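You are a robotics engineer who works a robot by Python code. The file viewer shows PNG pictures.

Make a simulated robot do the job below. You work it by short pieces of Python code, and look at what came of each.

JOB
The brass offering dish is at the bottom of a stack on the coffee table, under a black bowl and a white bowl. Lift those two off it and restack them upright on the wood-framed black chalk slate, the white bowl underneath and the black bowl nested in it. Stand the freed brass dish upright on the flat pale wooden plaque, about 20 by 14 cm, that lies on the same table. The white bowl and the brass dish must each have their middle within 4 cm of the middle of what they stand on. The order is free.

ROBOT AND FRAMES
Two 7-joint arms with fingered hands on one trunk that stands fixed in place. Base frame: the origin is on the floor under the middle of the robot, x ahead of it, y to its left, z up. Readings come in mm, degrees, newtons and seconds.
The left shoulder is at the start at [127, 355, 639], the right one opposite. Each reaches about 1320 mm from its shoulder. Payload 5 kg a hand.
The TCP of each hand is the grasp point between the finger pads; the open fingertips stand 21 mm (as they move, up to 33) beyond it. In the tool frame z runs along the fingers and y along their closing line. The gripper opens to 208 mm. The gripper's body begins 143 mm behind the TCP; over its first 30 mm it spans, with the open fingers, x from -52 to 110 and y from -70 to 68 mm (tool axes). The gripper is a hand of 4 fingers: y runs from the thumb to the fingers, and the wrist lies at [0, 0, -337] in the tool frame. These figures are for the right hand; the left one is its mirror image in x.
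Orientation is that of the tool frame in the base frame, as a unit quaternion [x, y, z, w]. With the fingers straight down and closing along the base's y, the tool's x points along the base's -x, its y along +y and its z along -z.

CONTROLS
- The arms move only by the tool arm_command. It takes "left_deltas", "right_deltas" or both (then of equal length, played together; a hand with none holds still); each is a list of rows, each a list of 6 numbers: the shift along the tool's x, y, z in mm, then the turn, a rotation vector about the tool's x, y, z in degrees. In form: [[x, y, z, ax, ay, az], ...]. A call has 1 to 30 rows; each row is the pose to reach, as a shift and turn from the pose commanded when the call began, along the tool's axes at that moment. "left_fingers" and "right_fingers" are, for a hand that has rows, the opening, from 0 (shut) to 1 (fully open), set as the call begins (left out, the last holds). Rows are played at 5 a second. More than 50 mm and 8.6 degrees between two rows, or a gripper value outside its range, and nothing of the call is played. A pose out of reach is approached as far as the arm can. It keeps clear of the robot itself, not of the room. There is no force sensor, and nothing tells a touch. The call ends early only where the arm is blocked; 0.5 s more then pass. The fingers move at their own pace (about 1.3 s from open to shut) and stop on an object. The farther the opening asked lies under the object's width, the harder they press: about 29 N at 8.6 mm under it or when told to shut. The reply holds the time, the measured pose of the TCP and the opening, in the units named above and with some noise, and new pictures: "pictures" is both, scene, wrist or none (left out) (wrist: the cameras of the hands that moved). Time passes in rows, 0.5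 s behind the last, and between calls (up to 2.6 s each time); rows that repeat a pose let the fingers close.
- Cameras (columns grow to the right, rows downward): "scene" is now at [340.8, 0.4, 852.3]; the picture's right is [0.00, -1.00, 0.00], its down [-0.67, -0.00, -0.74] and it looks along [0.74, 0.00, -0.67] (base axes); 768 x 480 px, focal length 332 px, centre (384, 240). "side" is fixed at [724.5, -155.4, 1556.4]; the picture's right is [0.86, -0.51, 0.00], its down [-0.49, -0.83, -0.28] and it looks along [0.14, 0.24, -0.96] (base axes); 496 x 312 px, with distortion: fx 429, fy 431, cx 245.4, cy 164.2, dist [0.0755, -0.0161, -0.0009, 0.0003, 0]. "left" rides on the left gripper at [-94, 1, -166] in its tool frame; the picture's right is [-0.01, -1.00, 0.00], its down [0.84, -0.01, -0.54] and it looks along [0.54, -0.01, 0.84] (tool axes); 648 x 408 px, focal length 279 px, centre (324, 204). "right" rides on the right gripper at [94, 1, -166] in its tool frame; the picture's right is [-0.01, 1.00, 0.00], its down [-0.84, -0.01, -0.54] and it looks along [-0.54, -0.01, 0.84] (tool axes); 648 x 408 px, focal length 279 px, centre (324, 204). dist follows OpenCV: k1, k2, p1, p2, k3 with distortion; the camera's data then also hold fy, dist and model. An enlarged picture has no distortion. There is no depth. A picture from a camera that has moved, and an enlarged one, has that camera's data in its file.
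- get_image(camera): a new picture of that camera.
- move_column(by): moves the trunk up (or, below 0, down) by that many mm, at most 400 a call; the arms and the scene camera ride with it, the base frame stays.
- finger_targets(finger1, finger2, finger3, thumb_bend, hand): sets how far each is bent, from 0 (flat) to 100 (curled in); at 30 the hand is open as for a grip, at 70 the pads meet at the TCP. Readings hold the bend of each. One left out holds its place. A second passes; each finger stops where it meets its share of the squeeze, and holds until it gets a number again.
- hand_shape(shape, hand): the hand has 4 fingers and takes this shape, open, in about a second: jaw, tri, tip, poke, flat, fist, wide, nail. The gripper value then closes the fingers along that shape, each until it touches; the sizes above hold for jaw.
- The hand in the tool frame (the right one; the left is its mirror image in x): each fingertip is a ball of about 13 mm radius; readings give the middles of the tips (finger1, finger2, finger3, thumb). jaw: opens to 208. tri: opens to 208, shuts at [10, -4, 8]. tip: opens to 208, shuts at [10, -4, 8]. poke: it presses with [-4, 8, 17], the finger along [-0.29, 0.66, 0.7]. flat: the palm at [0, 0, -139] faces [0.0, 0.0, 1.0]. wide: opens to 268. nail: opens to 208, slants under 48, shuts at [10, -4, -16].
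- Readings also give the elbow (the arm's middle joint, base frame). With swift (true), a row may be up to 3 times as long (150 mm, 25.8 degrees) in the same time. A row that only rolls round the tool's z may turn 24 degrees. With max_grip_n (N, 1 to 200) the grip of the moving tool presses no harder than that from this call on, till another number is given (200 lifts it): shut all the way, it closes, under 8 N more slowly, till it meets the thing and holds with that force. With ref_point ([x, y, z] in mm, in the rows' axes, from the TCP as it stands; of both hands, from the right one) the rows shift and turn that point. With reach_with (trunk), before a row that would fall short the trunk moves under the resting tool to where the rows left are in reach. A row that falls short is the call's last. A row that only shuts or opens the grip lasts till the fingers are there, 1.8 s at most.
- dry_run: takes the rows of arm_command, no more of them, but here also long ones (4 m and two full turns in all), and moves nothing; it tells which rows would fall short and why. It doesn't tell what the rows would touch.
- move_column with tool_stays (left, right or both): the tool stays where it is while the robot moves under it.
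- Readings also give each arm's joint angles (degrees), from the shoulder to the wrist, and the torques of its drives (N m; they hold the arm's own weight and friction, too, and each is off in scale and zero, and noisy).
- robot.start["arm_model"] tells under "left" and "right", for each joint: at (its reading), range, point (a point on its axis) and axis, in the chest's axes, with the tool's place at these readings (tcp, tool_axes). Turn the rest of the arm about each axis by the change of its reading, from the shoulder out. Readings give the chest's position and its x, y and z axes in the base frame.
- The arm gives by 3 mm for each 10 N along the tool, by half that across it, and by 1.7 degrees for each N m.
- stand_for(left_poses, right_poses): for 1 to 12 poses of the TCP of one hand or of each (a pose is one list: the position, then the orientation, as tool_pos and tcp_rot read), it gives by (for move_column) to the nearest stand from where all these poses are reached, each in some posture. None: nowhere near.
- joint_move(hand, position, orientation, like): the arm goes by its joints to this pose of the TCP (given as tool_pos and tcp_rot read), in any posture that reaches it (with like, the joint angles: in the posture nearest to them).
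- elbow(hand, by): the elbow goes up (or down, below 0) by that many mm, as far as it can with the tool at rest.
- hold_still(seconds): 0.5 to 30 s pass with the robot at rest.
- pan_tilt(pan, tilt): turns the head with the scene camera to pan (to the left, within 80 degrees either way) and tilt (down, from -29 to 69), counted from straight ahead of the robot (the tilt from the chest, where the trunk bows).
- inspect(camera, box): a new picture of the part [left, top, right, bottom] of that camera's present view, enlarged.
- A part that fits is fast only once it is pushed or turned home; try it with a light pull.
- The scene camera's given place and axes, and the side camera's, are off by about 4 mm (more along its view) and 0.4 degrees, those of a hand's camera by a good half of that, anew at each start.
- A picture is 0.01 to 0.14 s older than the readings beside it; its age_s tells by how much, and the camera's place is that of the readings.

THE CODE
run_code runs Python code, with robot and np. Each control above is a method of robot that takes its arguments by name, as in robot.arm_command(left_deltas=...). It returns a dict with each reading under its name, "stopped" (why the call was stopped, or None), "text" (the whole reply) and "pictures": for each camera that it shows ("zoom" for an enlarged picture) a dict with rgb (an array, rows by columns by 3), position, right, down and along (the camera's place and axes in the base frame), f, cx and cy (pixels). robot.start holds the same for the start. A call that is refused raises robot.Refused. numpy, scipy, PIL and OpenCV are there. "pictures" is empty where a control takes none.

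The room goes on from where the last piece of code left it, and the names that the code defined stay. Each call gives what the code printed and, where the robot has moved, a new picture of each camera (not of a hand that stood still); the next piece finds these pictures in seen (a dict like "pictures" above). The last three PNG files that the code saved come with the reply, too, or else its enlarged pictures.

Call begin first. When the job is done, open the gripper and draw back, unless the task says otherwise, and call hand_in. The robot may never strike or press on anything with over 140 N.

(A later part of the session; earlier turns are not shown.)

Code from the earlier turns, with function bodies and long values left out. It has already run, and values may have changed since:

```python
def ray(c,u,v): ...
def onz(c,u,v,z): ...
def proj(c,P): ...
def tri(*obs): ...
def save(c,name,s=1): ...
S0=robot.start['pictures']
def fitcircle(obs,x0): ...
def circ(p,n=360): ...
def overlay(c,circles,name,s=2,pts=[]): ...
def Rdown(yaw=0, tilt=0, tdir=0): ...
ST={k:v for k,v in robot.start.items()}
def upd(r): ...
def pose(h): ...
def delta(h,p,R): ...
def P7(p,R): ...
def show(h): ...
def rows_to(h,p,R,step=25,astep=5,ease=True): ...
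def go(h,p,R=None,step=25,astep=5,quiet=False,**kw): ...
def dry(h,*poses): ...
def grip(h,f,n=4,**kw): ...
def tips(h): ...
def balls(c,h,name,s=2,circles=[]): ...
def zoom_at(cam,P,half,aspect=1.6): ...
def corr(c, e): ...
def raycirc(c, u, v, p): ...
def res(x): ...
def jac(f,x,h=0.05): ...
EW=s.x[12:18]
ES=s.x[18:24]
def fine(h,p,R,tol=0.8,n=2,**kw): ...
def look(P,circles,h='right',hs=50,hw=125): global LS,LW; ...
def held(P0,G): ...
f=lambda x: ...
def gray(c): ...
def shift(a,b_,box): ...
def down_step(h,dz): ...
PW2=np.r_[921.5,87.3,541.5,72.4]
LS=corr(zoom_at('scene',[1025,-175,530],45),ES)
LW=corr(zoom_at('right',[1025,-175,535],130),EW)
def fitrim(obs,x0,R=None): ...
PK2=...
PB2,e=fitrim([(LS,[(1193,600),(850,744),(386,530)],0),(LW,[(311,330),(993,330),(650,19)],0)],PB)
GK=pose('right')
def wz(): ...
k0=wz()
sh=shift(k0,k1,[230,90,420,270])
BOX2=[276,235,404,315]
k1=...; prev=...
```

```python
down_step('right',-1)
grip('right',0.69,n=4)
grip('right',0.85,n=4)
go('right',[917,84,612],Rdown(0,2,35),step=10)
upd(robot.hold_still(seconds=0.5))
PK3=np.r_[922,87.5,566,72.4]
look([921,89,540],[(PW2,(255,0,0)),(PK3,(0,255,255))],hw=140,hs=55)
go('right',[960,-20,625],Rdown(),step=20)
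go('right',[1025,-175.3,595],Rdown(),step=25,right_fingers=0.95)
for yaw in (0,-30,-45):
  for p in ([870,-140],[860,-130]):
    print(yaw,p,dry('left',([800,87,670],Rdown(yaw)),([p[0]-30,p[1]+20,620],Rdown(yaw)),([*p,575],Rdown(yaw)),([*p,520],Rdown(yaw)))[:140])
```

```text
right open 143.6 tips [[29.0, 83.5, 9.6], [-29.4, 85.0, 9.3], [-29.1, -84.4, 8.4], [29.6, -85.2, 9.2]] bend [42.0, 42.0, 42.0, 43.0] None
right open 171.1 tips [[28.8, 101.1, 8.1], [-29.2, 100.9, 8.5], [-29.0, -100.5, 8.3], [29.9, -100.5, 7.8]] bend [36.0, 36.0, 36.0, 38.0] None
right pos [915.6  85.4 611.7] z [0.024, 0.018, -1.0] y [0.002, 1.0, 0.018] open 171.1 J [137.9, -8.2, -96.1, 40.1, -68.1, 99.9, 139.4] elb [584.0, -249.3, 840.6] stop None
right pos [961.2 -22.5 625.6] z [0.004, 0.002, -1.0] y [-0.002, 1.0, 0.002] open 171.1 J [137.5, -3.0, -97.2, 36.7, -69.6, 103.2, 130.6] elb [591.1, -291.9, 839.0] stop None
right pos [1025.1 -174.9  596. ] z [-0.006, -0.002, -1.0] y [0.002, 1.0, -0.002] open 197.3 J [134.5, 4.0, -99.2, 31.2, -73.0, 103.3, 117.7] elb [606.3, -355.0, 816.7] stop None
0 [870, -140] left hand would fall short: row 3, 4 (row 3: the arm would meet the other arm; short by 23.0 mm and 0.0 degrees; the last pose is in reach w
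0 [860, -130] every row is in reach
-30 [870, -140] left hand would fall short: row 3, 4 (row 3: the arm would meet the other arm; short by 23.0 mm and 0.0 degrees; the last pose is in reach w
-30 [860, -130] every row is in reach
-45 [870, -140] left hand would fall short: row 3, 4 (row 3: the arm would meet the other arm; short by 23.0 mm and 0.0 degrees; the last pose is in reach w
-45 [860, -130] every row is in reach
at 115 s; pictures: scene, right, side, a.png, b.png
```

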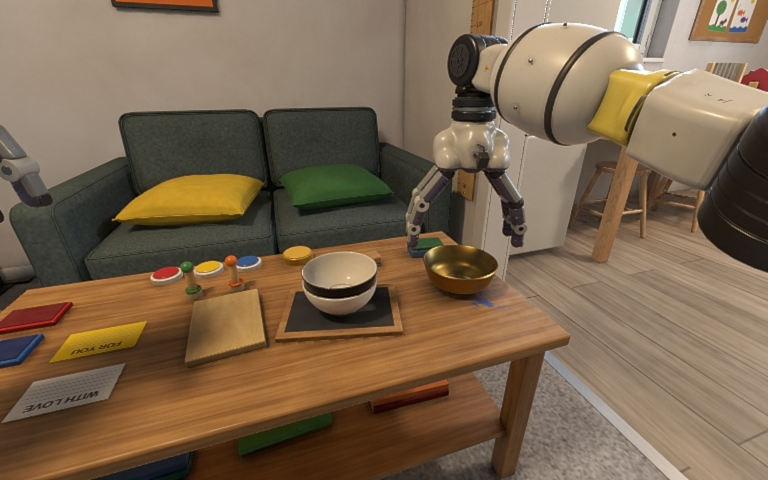

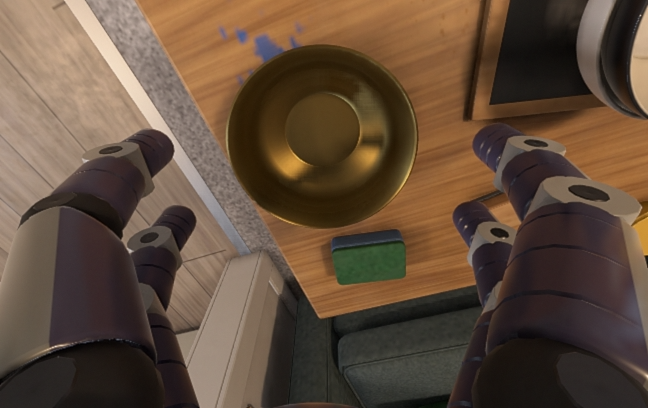

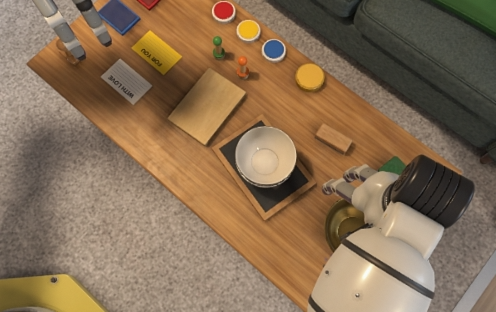

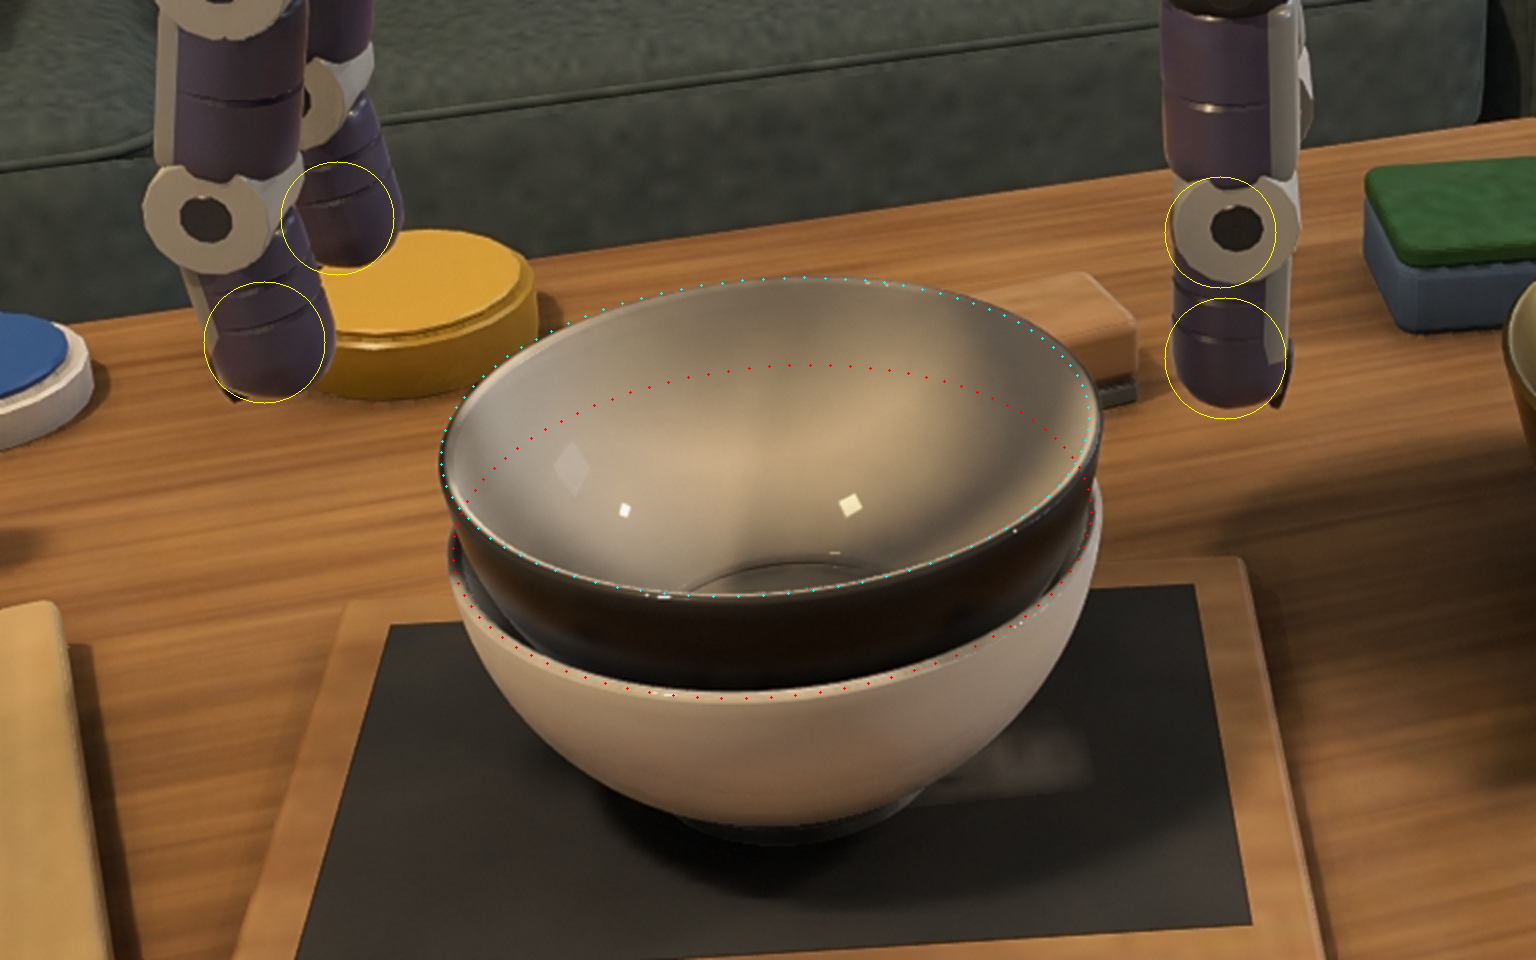

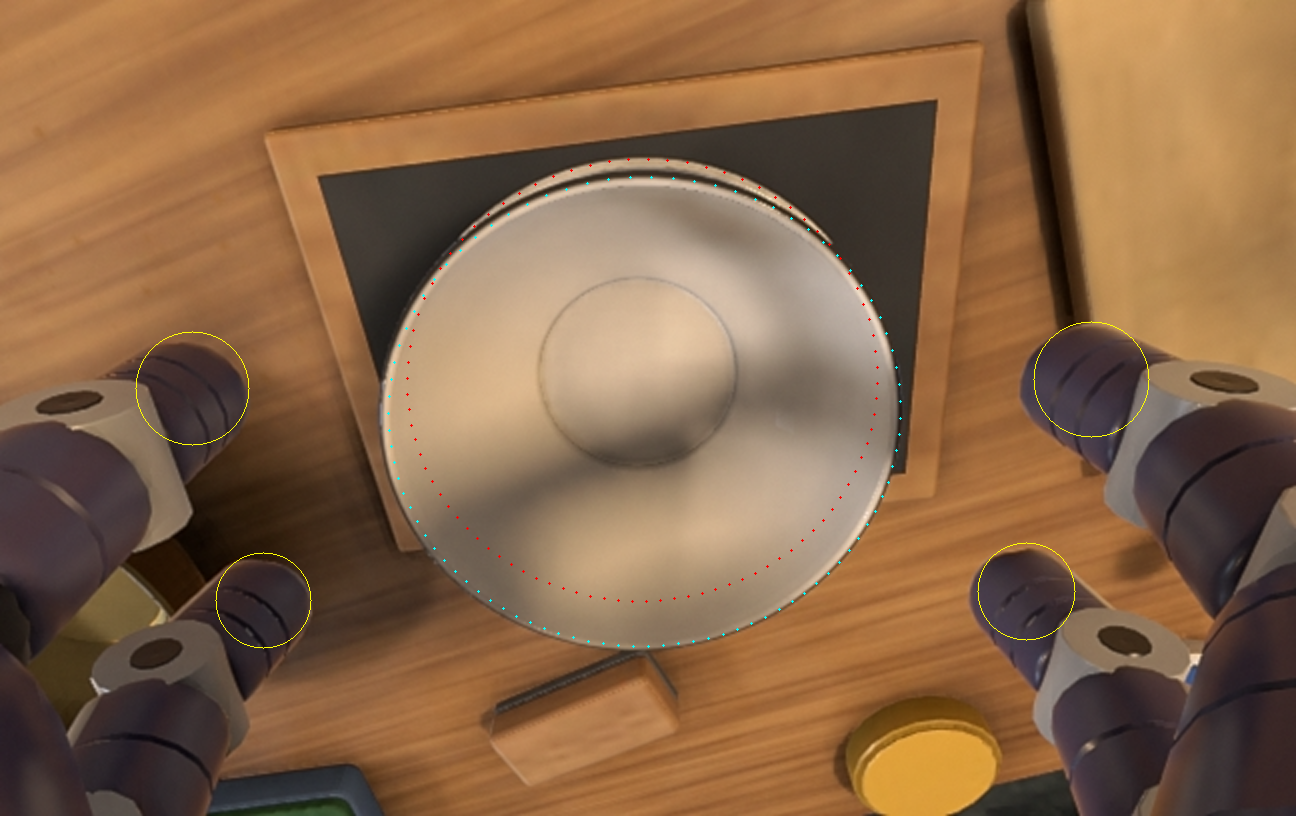

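```python
go('right',[1025,-175.5,524.5],Rdown(),step=10)
upd(robot.hold_still(seconds=0.5));show('right');print(tips('right'))
look([1025,-175,510],[(PB2,(0,255,0))],hw=140,hs=50)
print(dry('right',([1025,-175.5,555],Rdown()),([858,-135,555],Rdown()),([858,-135,520],Rdown())))
c=corr(S0['scene'],ES)
for uv in [(571,223),(300,283),(485,187)]: print(uv,onz(c,*uv,460))
```

```text
right pos [1024.1 -173.7  522.1] z [-0.002, -0.006, -1.0] y [0.004, 1.0, -0.006] open 197.3 J [133.3, 8.2, -102.8, 41.5, -70.8, 97.1, 122.6] elb [611.4, -393.3, 790.4] stop None
right pos [1024.1 -173.7  522.3] z [-0.002, -0.006, -1.0] y [0.004, 1.0, -0.006] open 197.3 J [133.3, 8.3, -102.8, 41.6, -70.8, 97.1, 122.6] elb [611.4, -393.3, 790.4] stop None
[[ 996.13  -61.34  513.08]
 [1053.23  -61.47  513.57]
 [1052.14 -286.16  515.02]
 [ 993.64 -285.02  515.23]]
every row is in reach
(571, 223) [ 841.07 -352.4   460.  ]
(300, 283) [689.37 132.16 460.  ]
(485, 187) [ 966.87 -217.77  460.  ]
at 119 s; pictures: scene, right, side, a.png, b.png
```

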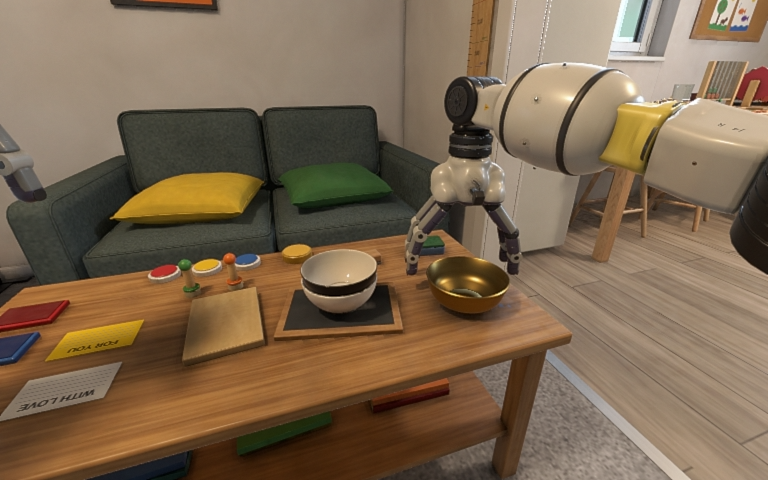

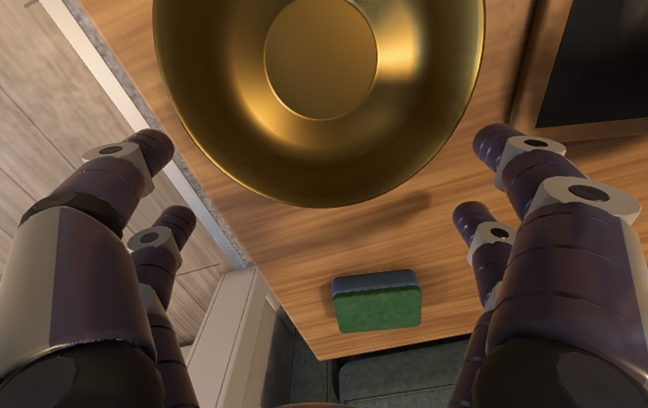

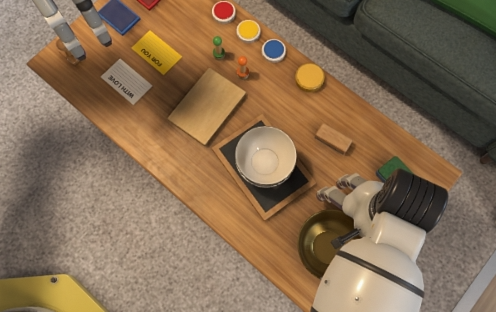

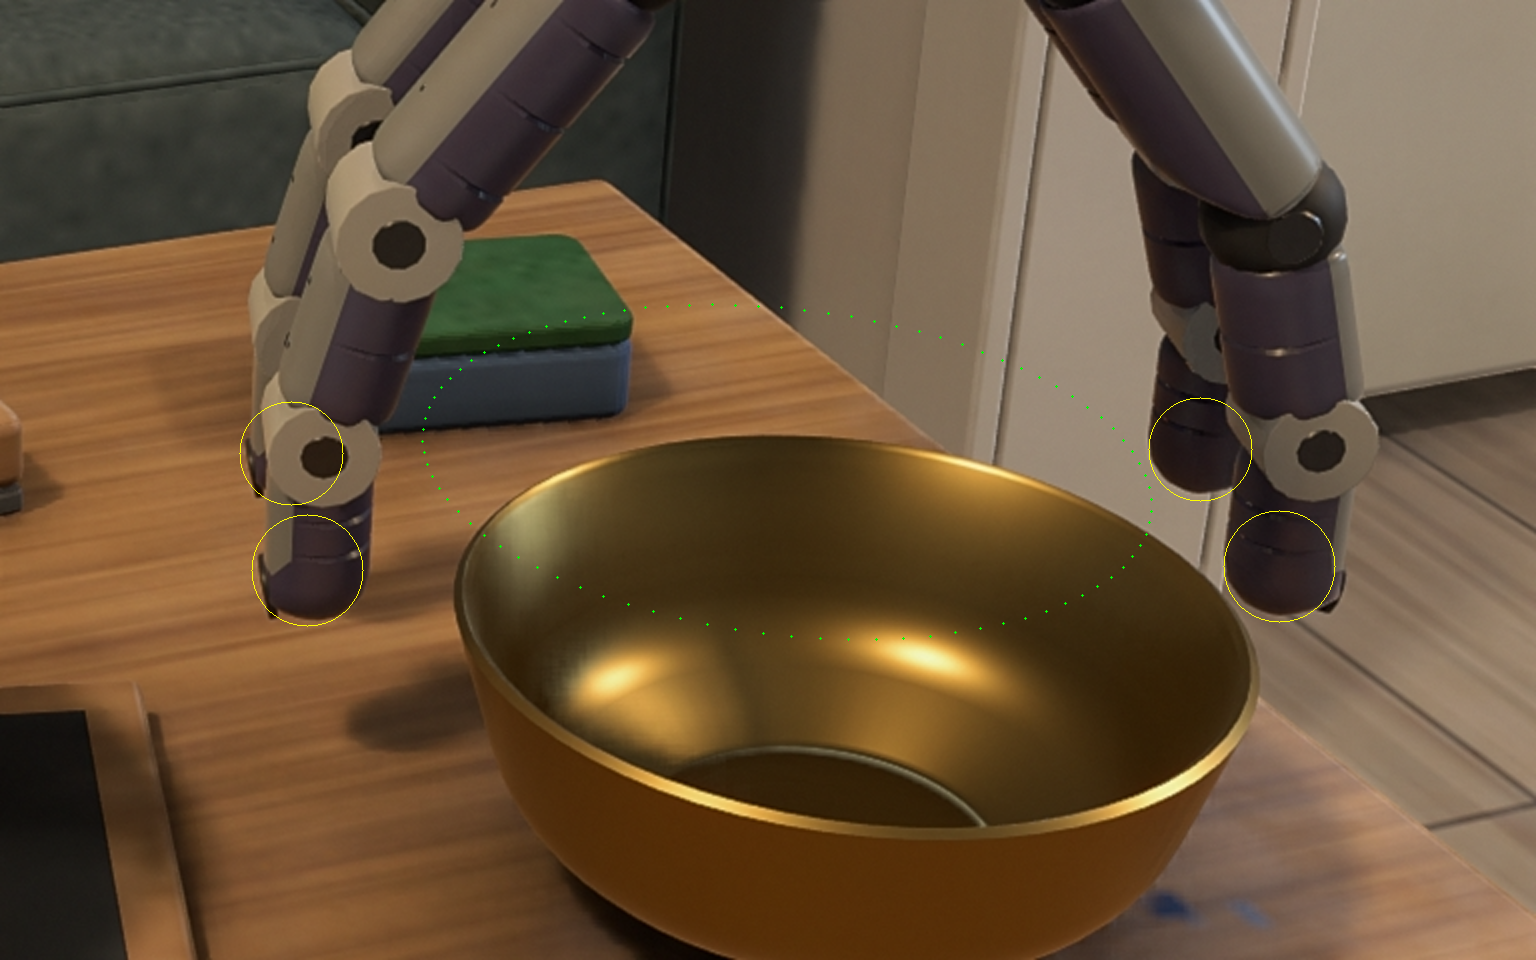

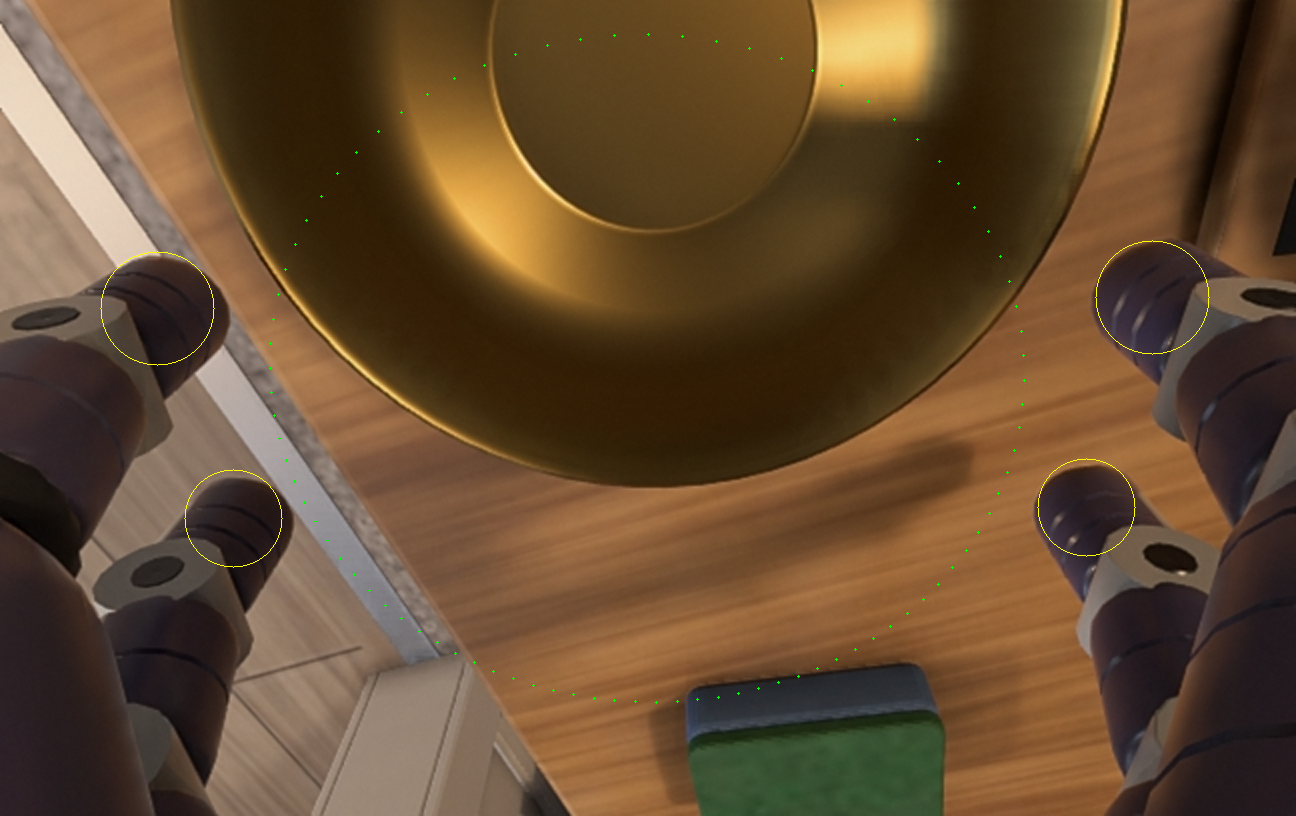

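```python
a0=robot.inspect(camera='scene',box=[400,235,540,325])['pictures']['zoom']
upd(robot.hold_still(seconds=2))
a1=robot.inspect(camera='scene',box=[400,235,540,325])['pictures']['zoom']
print('motion',shift(a0,a1,[180,120,600,420]))
PB3,e=fitrim([(LS,[(454,595),(1260,680),(780,434),(930,839)],0),(LW,[(171,10),(1128,10),(660,488),(300,315),(1000,325)],0)],np.r_[950,-175,528,84.5]);print(PB3,e)
go('right',[1020,-175,590],Rdown(),step=10)
sd=robot.get_image(camera='side')['pictures']['side']
save(np.hstack([S0['side']['rgb'],sd['rgb']]),'a.png',1.6)
go('right',[PB3[0],PB3[1],600],Rdown(),step=15)
upd(robot.hold_still(seconds=0.5))
LS=corr(zoom_at('scene',PB3[:3],55),ES);balls(LS,'right','b.png',circles=[(PB3,(0,255,0))])
LW=corr(zoom_at('right',PB3[:3],125),EW);balls(LW,'right','c.png',circles=[(PB3,(0,255,0))])
```

```text
motion [0.02 0.03]
[ 951.34 -173.29  527.71   84.38] [-0.85  1.33  0.26  0.18 -1.21 -0.14  0.09 -0.52  1.05]
right pos [1020.1 -176.9  590.7] z [0.006, 0.006, -1.0] y [-0.008, 1.0, 0.006] open 197.3 J [136.5, 6.6, -101.3, 36.8, -70.2, 101.3, 119.7] elb [600.6, -378.7, 820.7] stop None
right pos [ 950.5 -172.1  601.6] z [-0.002, 0.002, -1.0] y [0.004, 1.0, 0.002] open 197.3 J [139.6, 15.3, -99.9, 57.2, -68.3, 100.1, 132.1] elb [587.6, -453.6, 839.8] stop None
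at 126 s; pictures: scene, right, side, a.png, b.png, c.png
```

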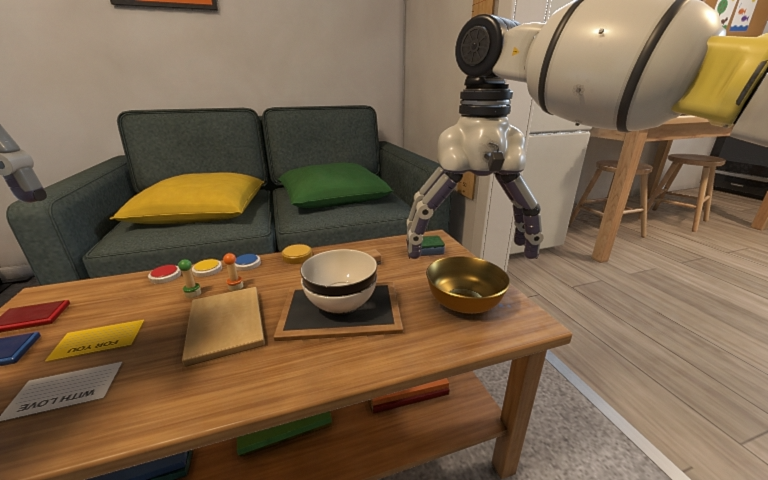

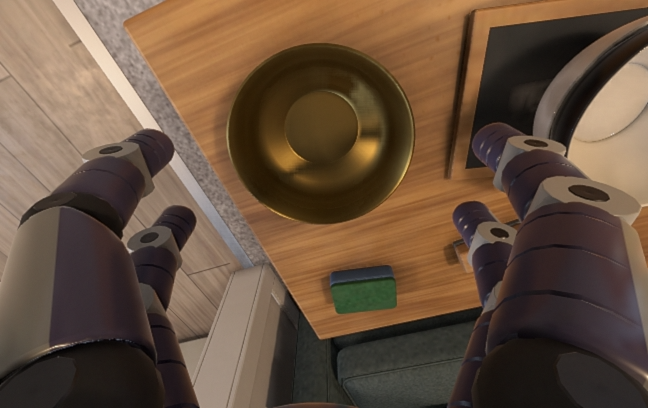

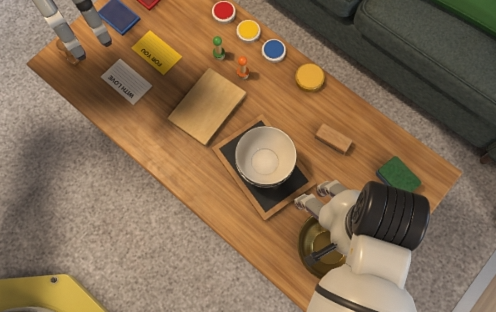

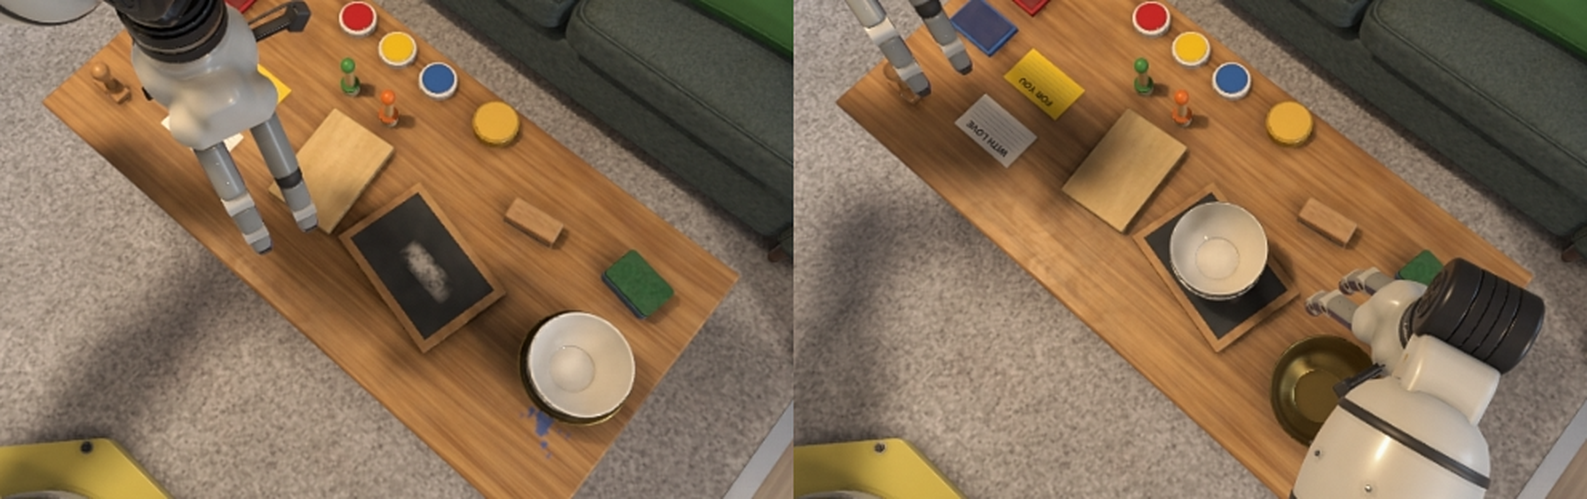

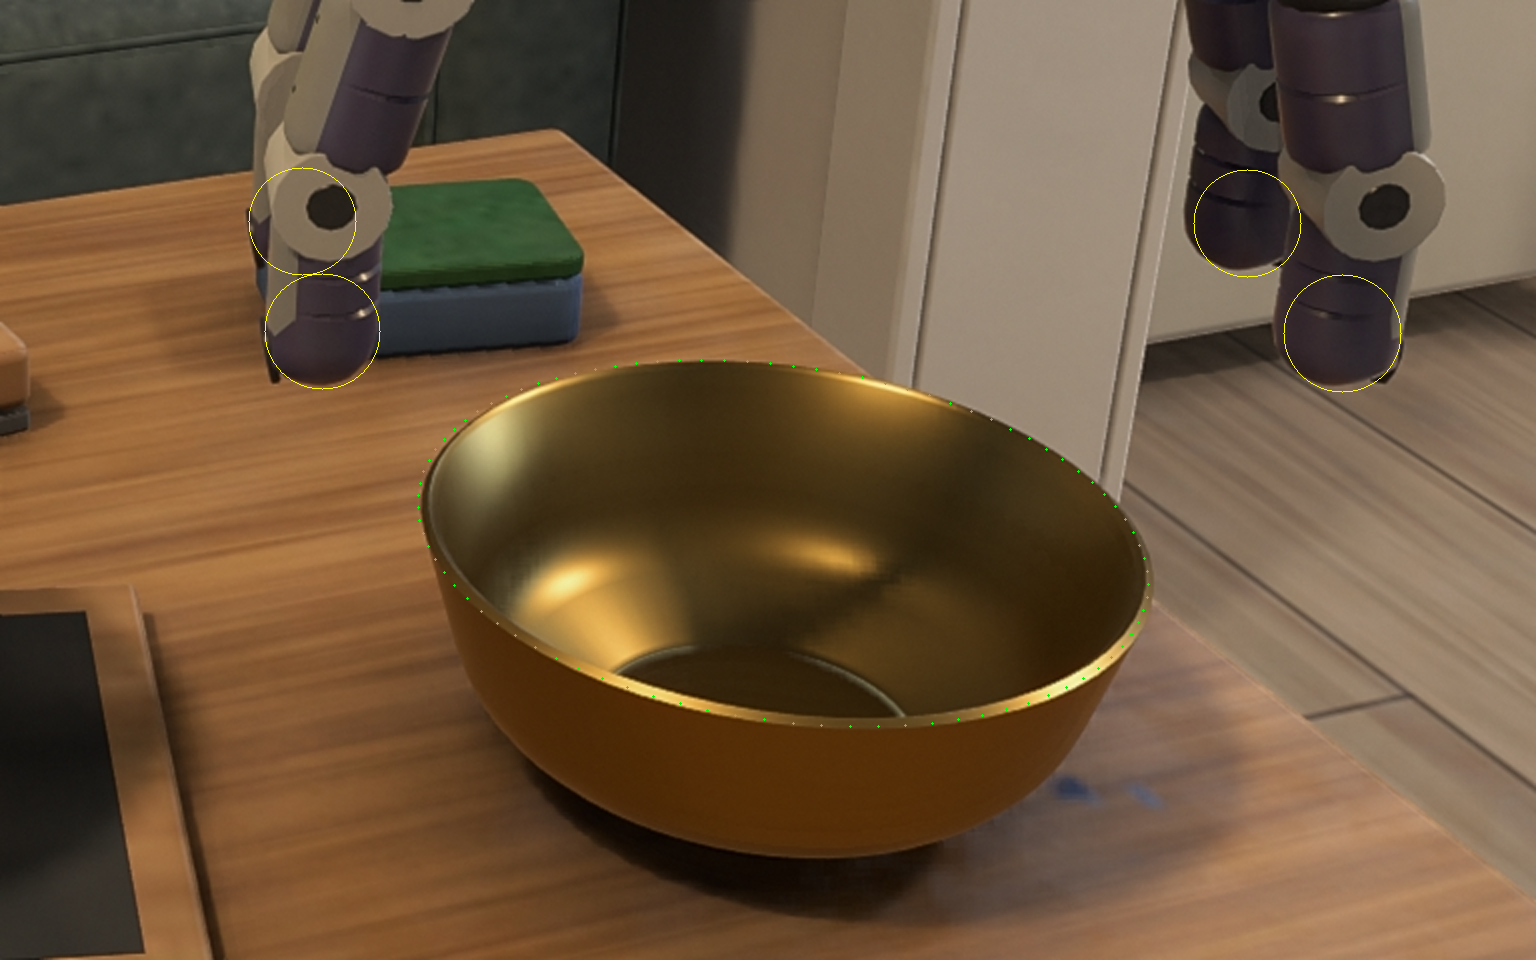

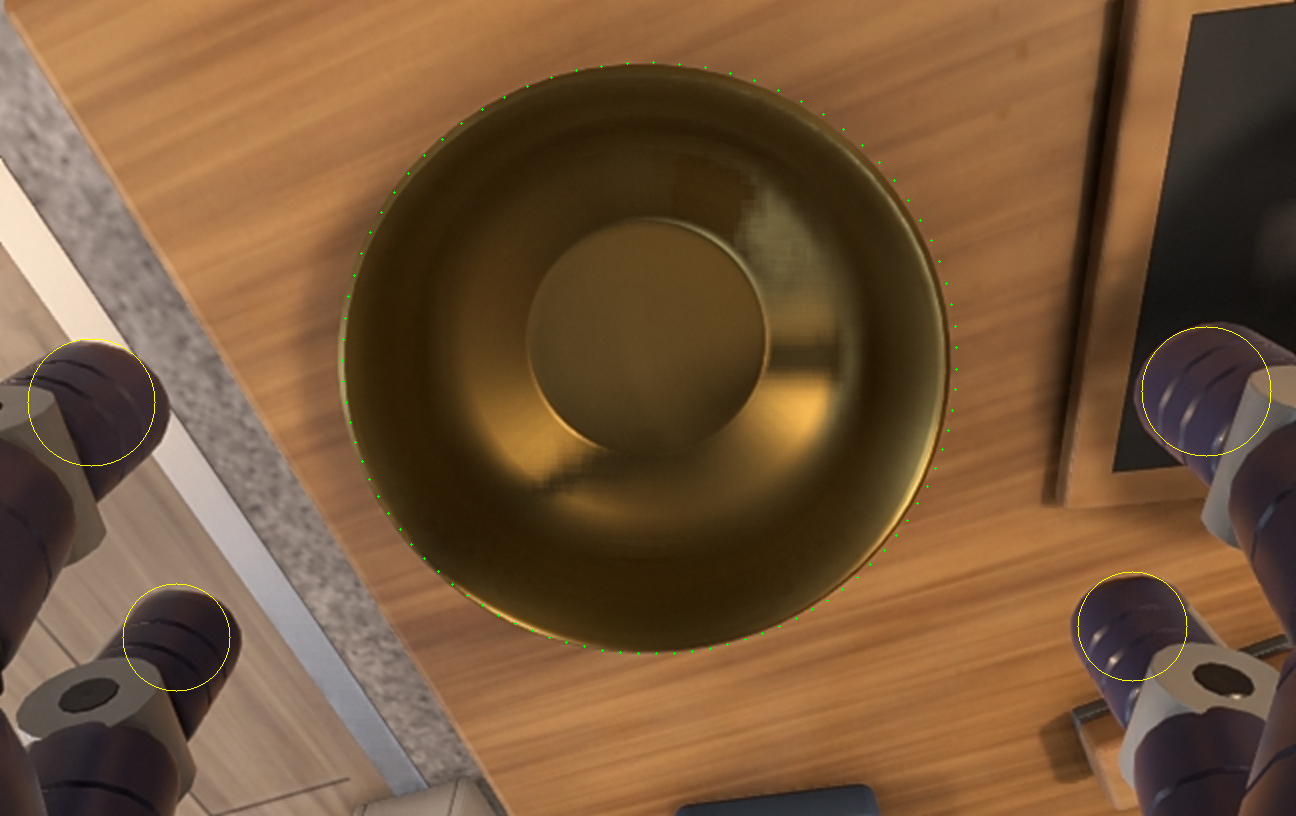

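```python
DB=[425,268,515,322]
def dz(): return robot.inspect(camera='scene',box=DB)['pictures']['zoom']
d0=dz();ok=True
for z in (565,545,524.5):
    go('right',[951.3,-174.2,z],Rdown(),step=7)
    d1=dz();sh=shift(d0,d1,[230,150,560,420]);print(z,sh,np.abs(gray(d0)-gray(d1))[200:420,200:600].mean())
    if np.abs(sh).max()>6: ok=False;break
look(PB3[:3],[(PB3,(0,255,0))],hw=150,hs=55)
```

```text
right pos [ 951.6 -172.9  563.8] z [-0.004, -0.0, -1.0] y [-0.004, 1.0, 0.0] open 197.3 J [137.8, 16.5, -100.3, 60.0, -69.3, 97.8, 132.8] elb [588.6, -466.3, 823.5] stop None
565 [ 0.78 -0.23] 1.4299091
right pos [ 951.9 -173.9  545.8] z [0.002, -0.002, -1.0] y [0.002, 1.0, -0.002] open 197.3 J [137.0, 17.3, -100.7, 62.2, -70.1, 96.2, 134.2] elb [588.9, -472.6, 820.5] stop None
545 [ 0.62 -0.09] 1.9673295
right pos [ 951.2 -174.7  524.1] z [0.002, -0.002, -1.0] y [0.002, 1.0, -0.002] open 197.3 J [136.6, 17.9, -102.3, 63.8, -69.7, 94.2, 134.7] elb [589.9, -477.8, 811.5] stop None
524.5 [ 1.   -1.25] 4.1316023
at 131 s; pictures: scene, right, side, a.png, b.png
```

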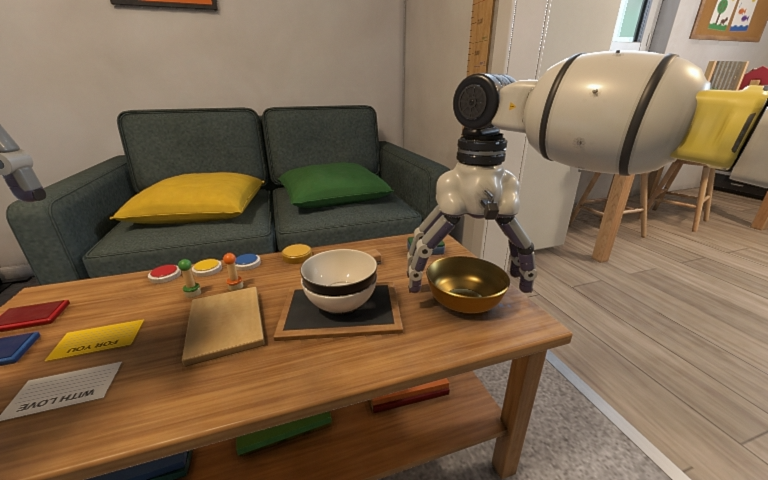

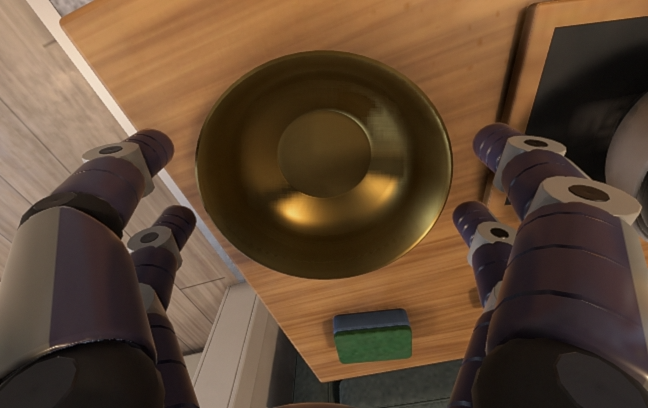

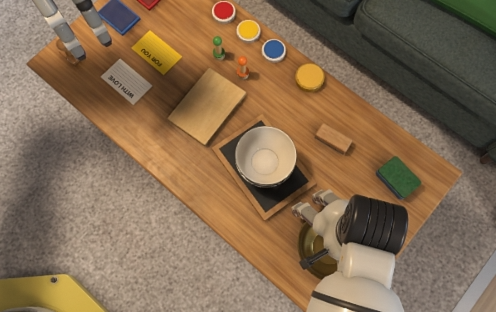

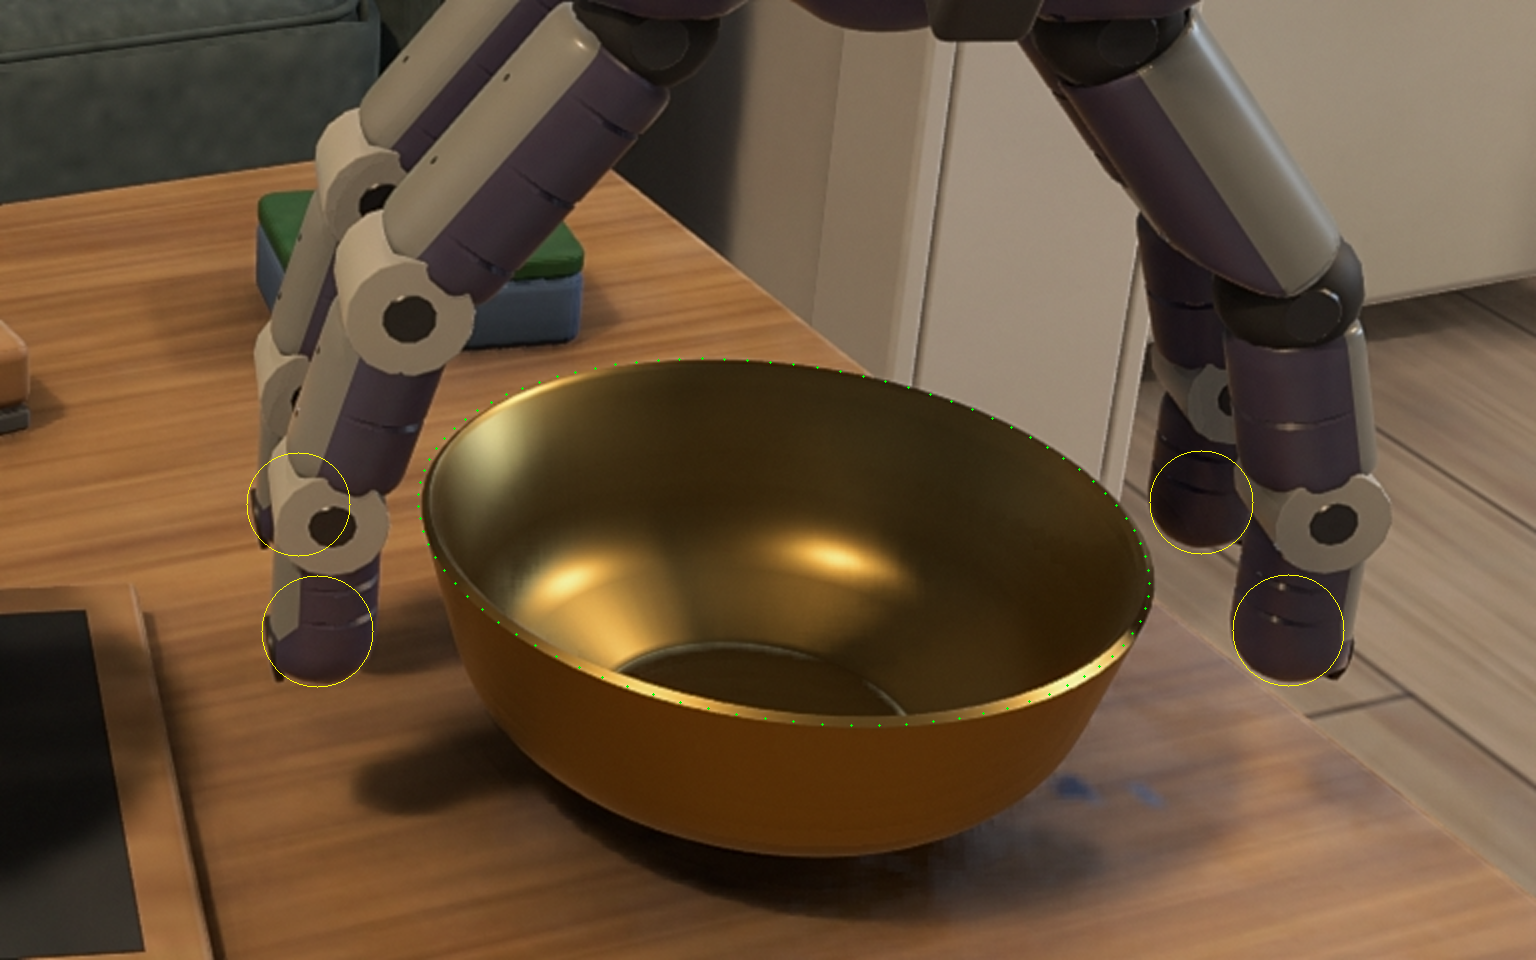

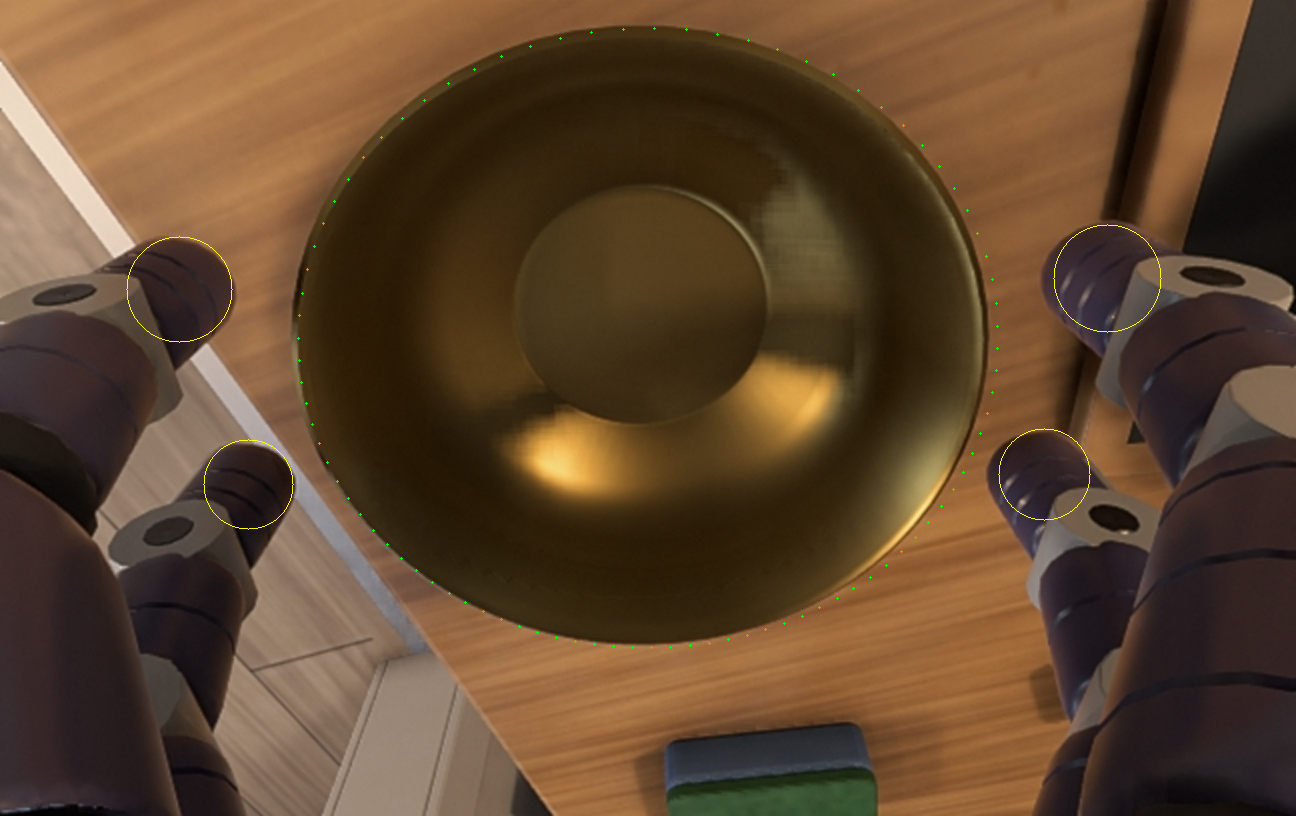

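```python
grip('right',0.83,n=3,max_grip_n=18)
grip('right',0.65,n=8,max_grip_n=18)
GB=pose('right');show('right');print(ST['right_joint torques'])
k0=wz()
upd(robot.arm_command(right_deltas=[[0,0,-z,0,0,0] for z in (1,3,6,10,14,18,22,25,25)]))
k1=wz();print('slip',shift(k0,k1,[230,90,420,270]),ST['right_opening'],ST['right_joint torques']);show('right')
look(PB3[:3],[(held(PB3,GB),(0,255,0))],hw=150,hs=55)
```

```text
right open 171.0 tips [[29.2, 98.2, 7.7], [-29.3, 98.3, 8.7], [-28.9, -98.9, 8.2], [29.9, -99.6, 8.1]] bend [37.0, 37.0, 37.0, 37.0] None
right open 146.1 tips [[29.0, 83.6, 7.8], [-28.9, 85.7, 9.4], [-29.0, -85.2, 7.5], [30.0, -89.8, 8.8]] bend [43.0, 42.0, 42.0, 42.0] None
right pos [ 951.2 -174.7  524. ] z [0.002, -0.004, -1.0] y [0.002, 1.0, -0.004] open 146.1 J [136.6, 17.8, -102.3, 63.7, -69.7, 94.2, 134.6] elb [589.9, -477.8, 811.5] stop None
[70.6, -1.35, 16.74, -11.54, 0.78, -0.33, -0.53]
slip [0.01 0.04] 146.1 [71.91, 0.53, 18.2, -13.43, 0.96, -0.31, -0.39]
right pos [ 950.9 -174.6  549.1] z [0.002, -0.002, -1.0] y [0.002, 1.0, -0.002] open 146.1 J [137.8, 17.3, -101.6, 62.2, -69.1, 95.9, 133.9] elb [587.1, -471.1, 822.9] stop None
at 137 s; pictures: scene, right, side, a.png, b.png
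```

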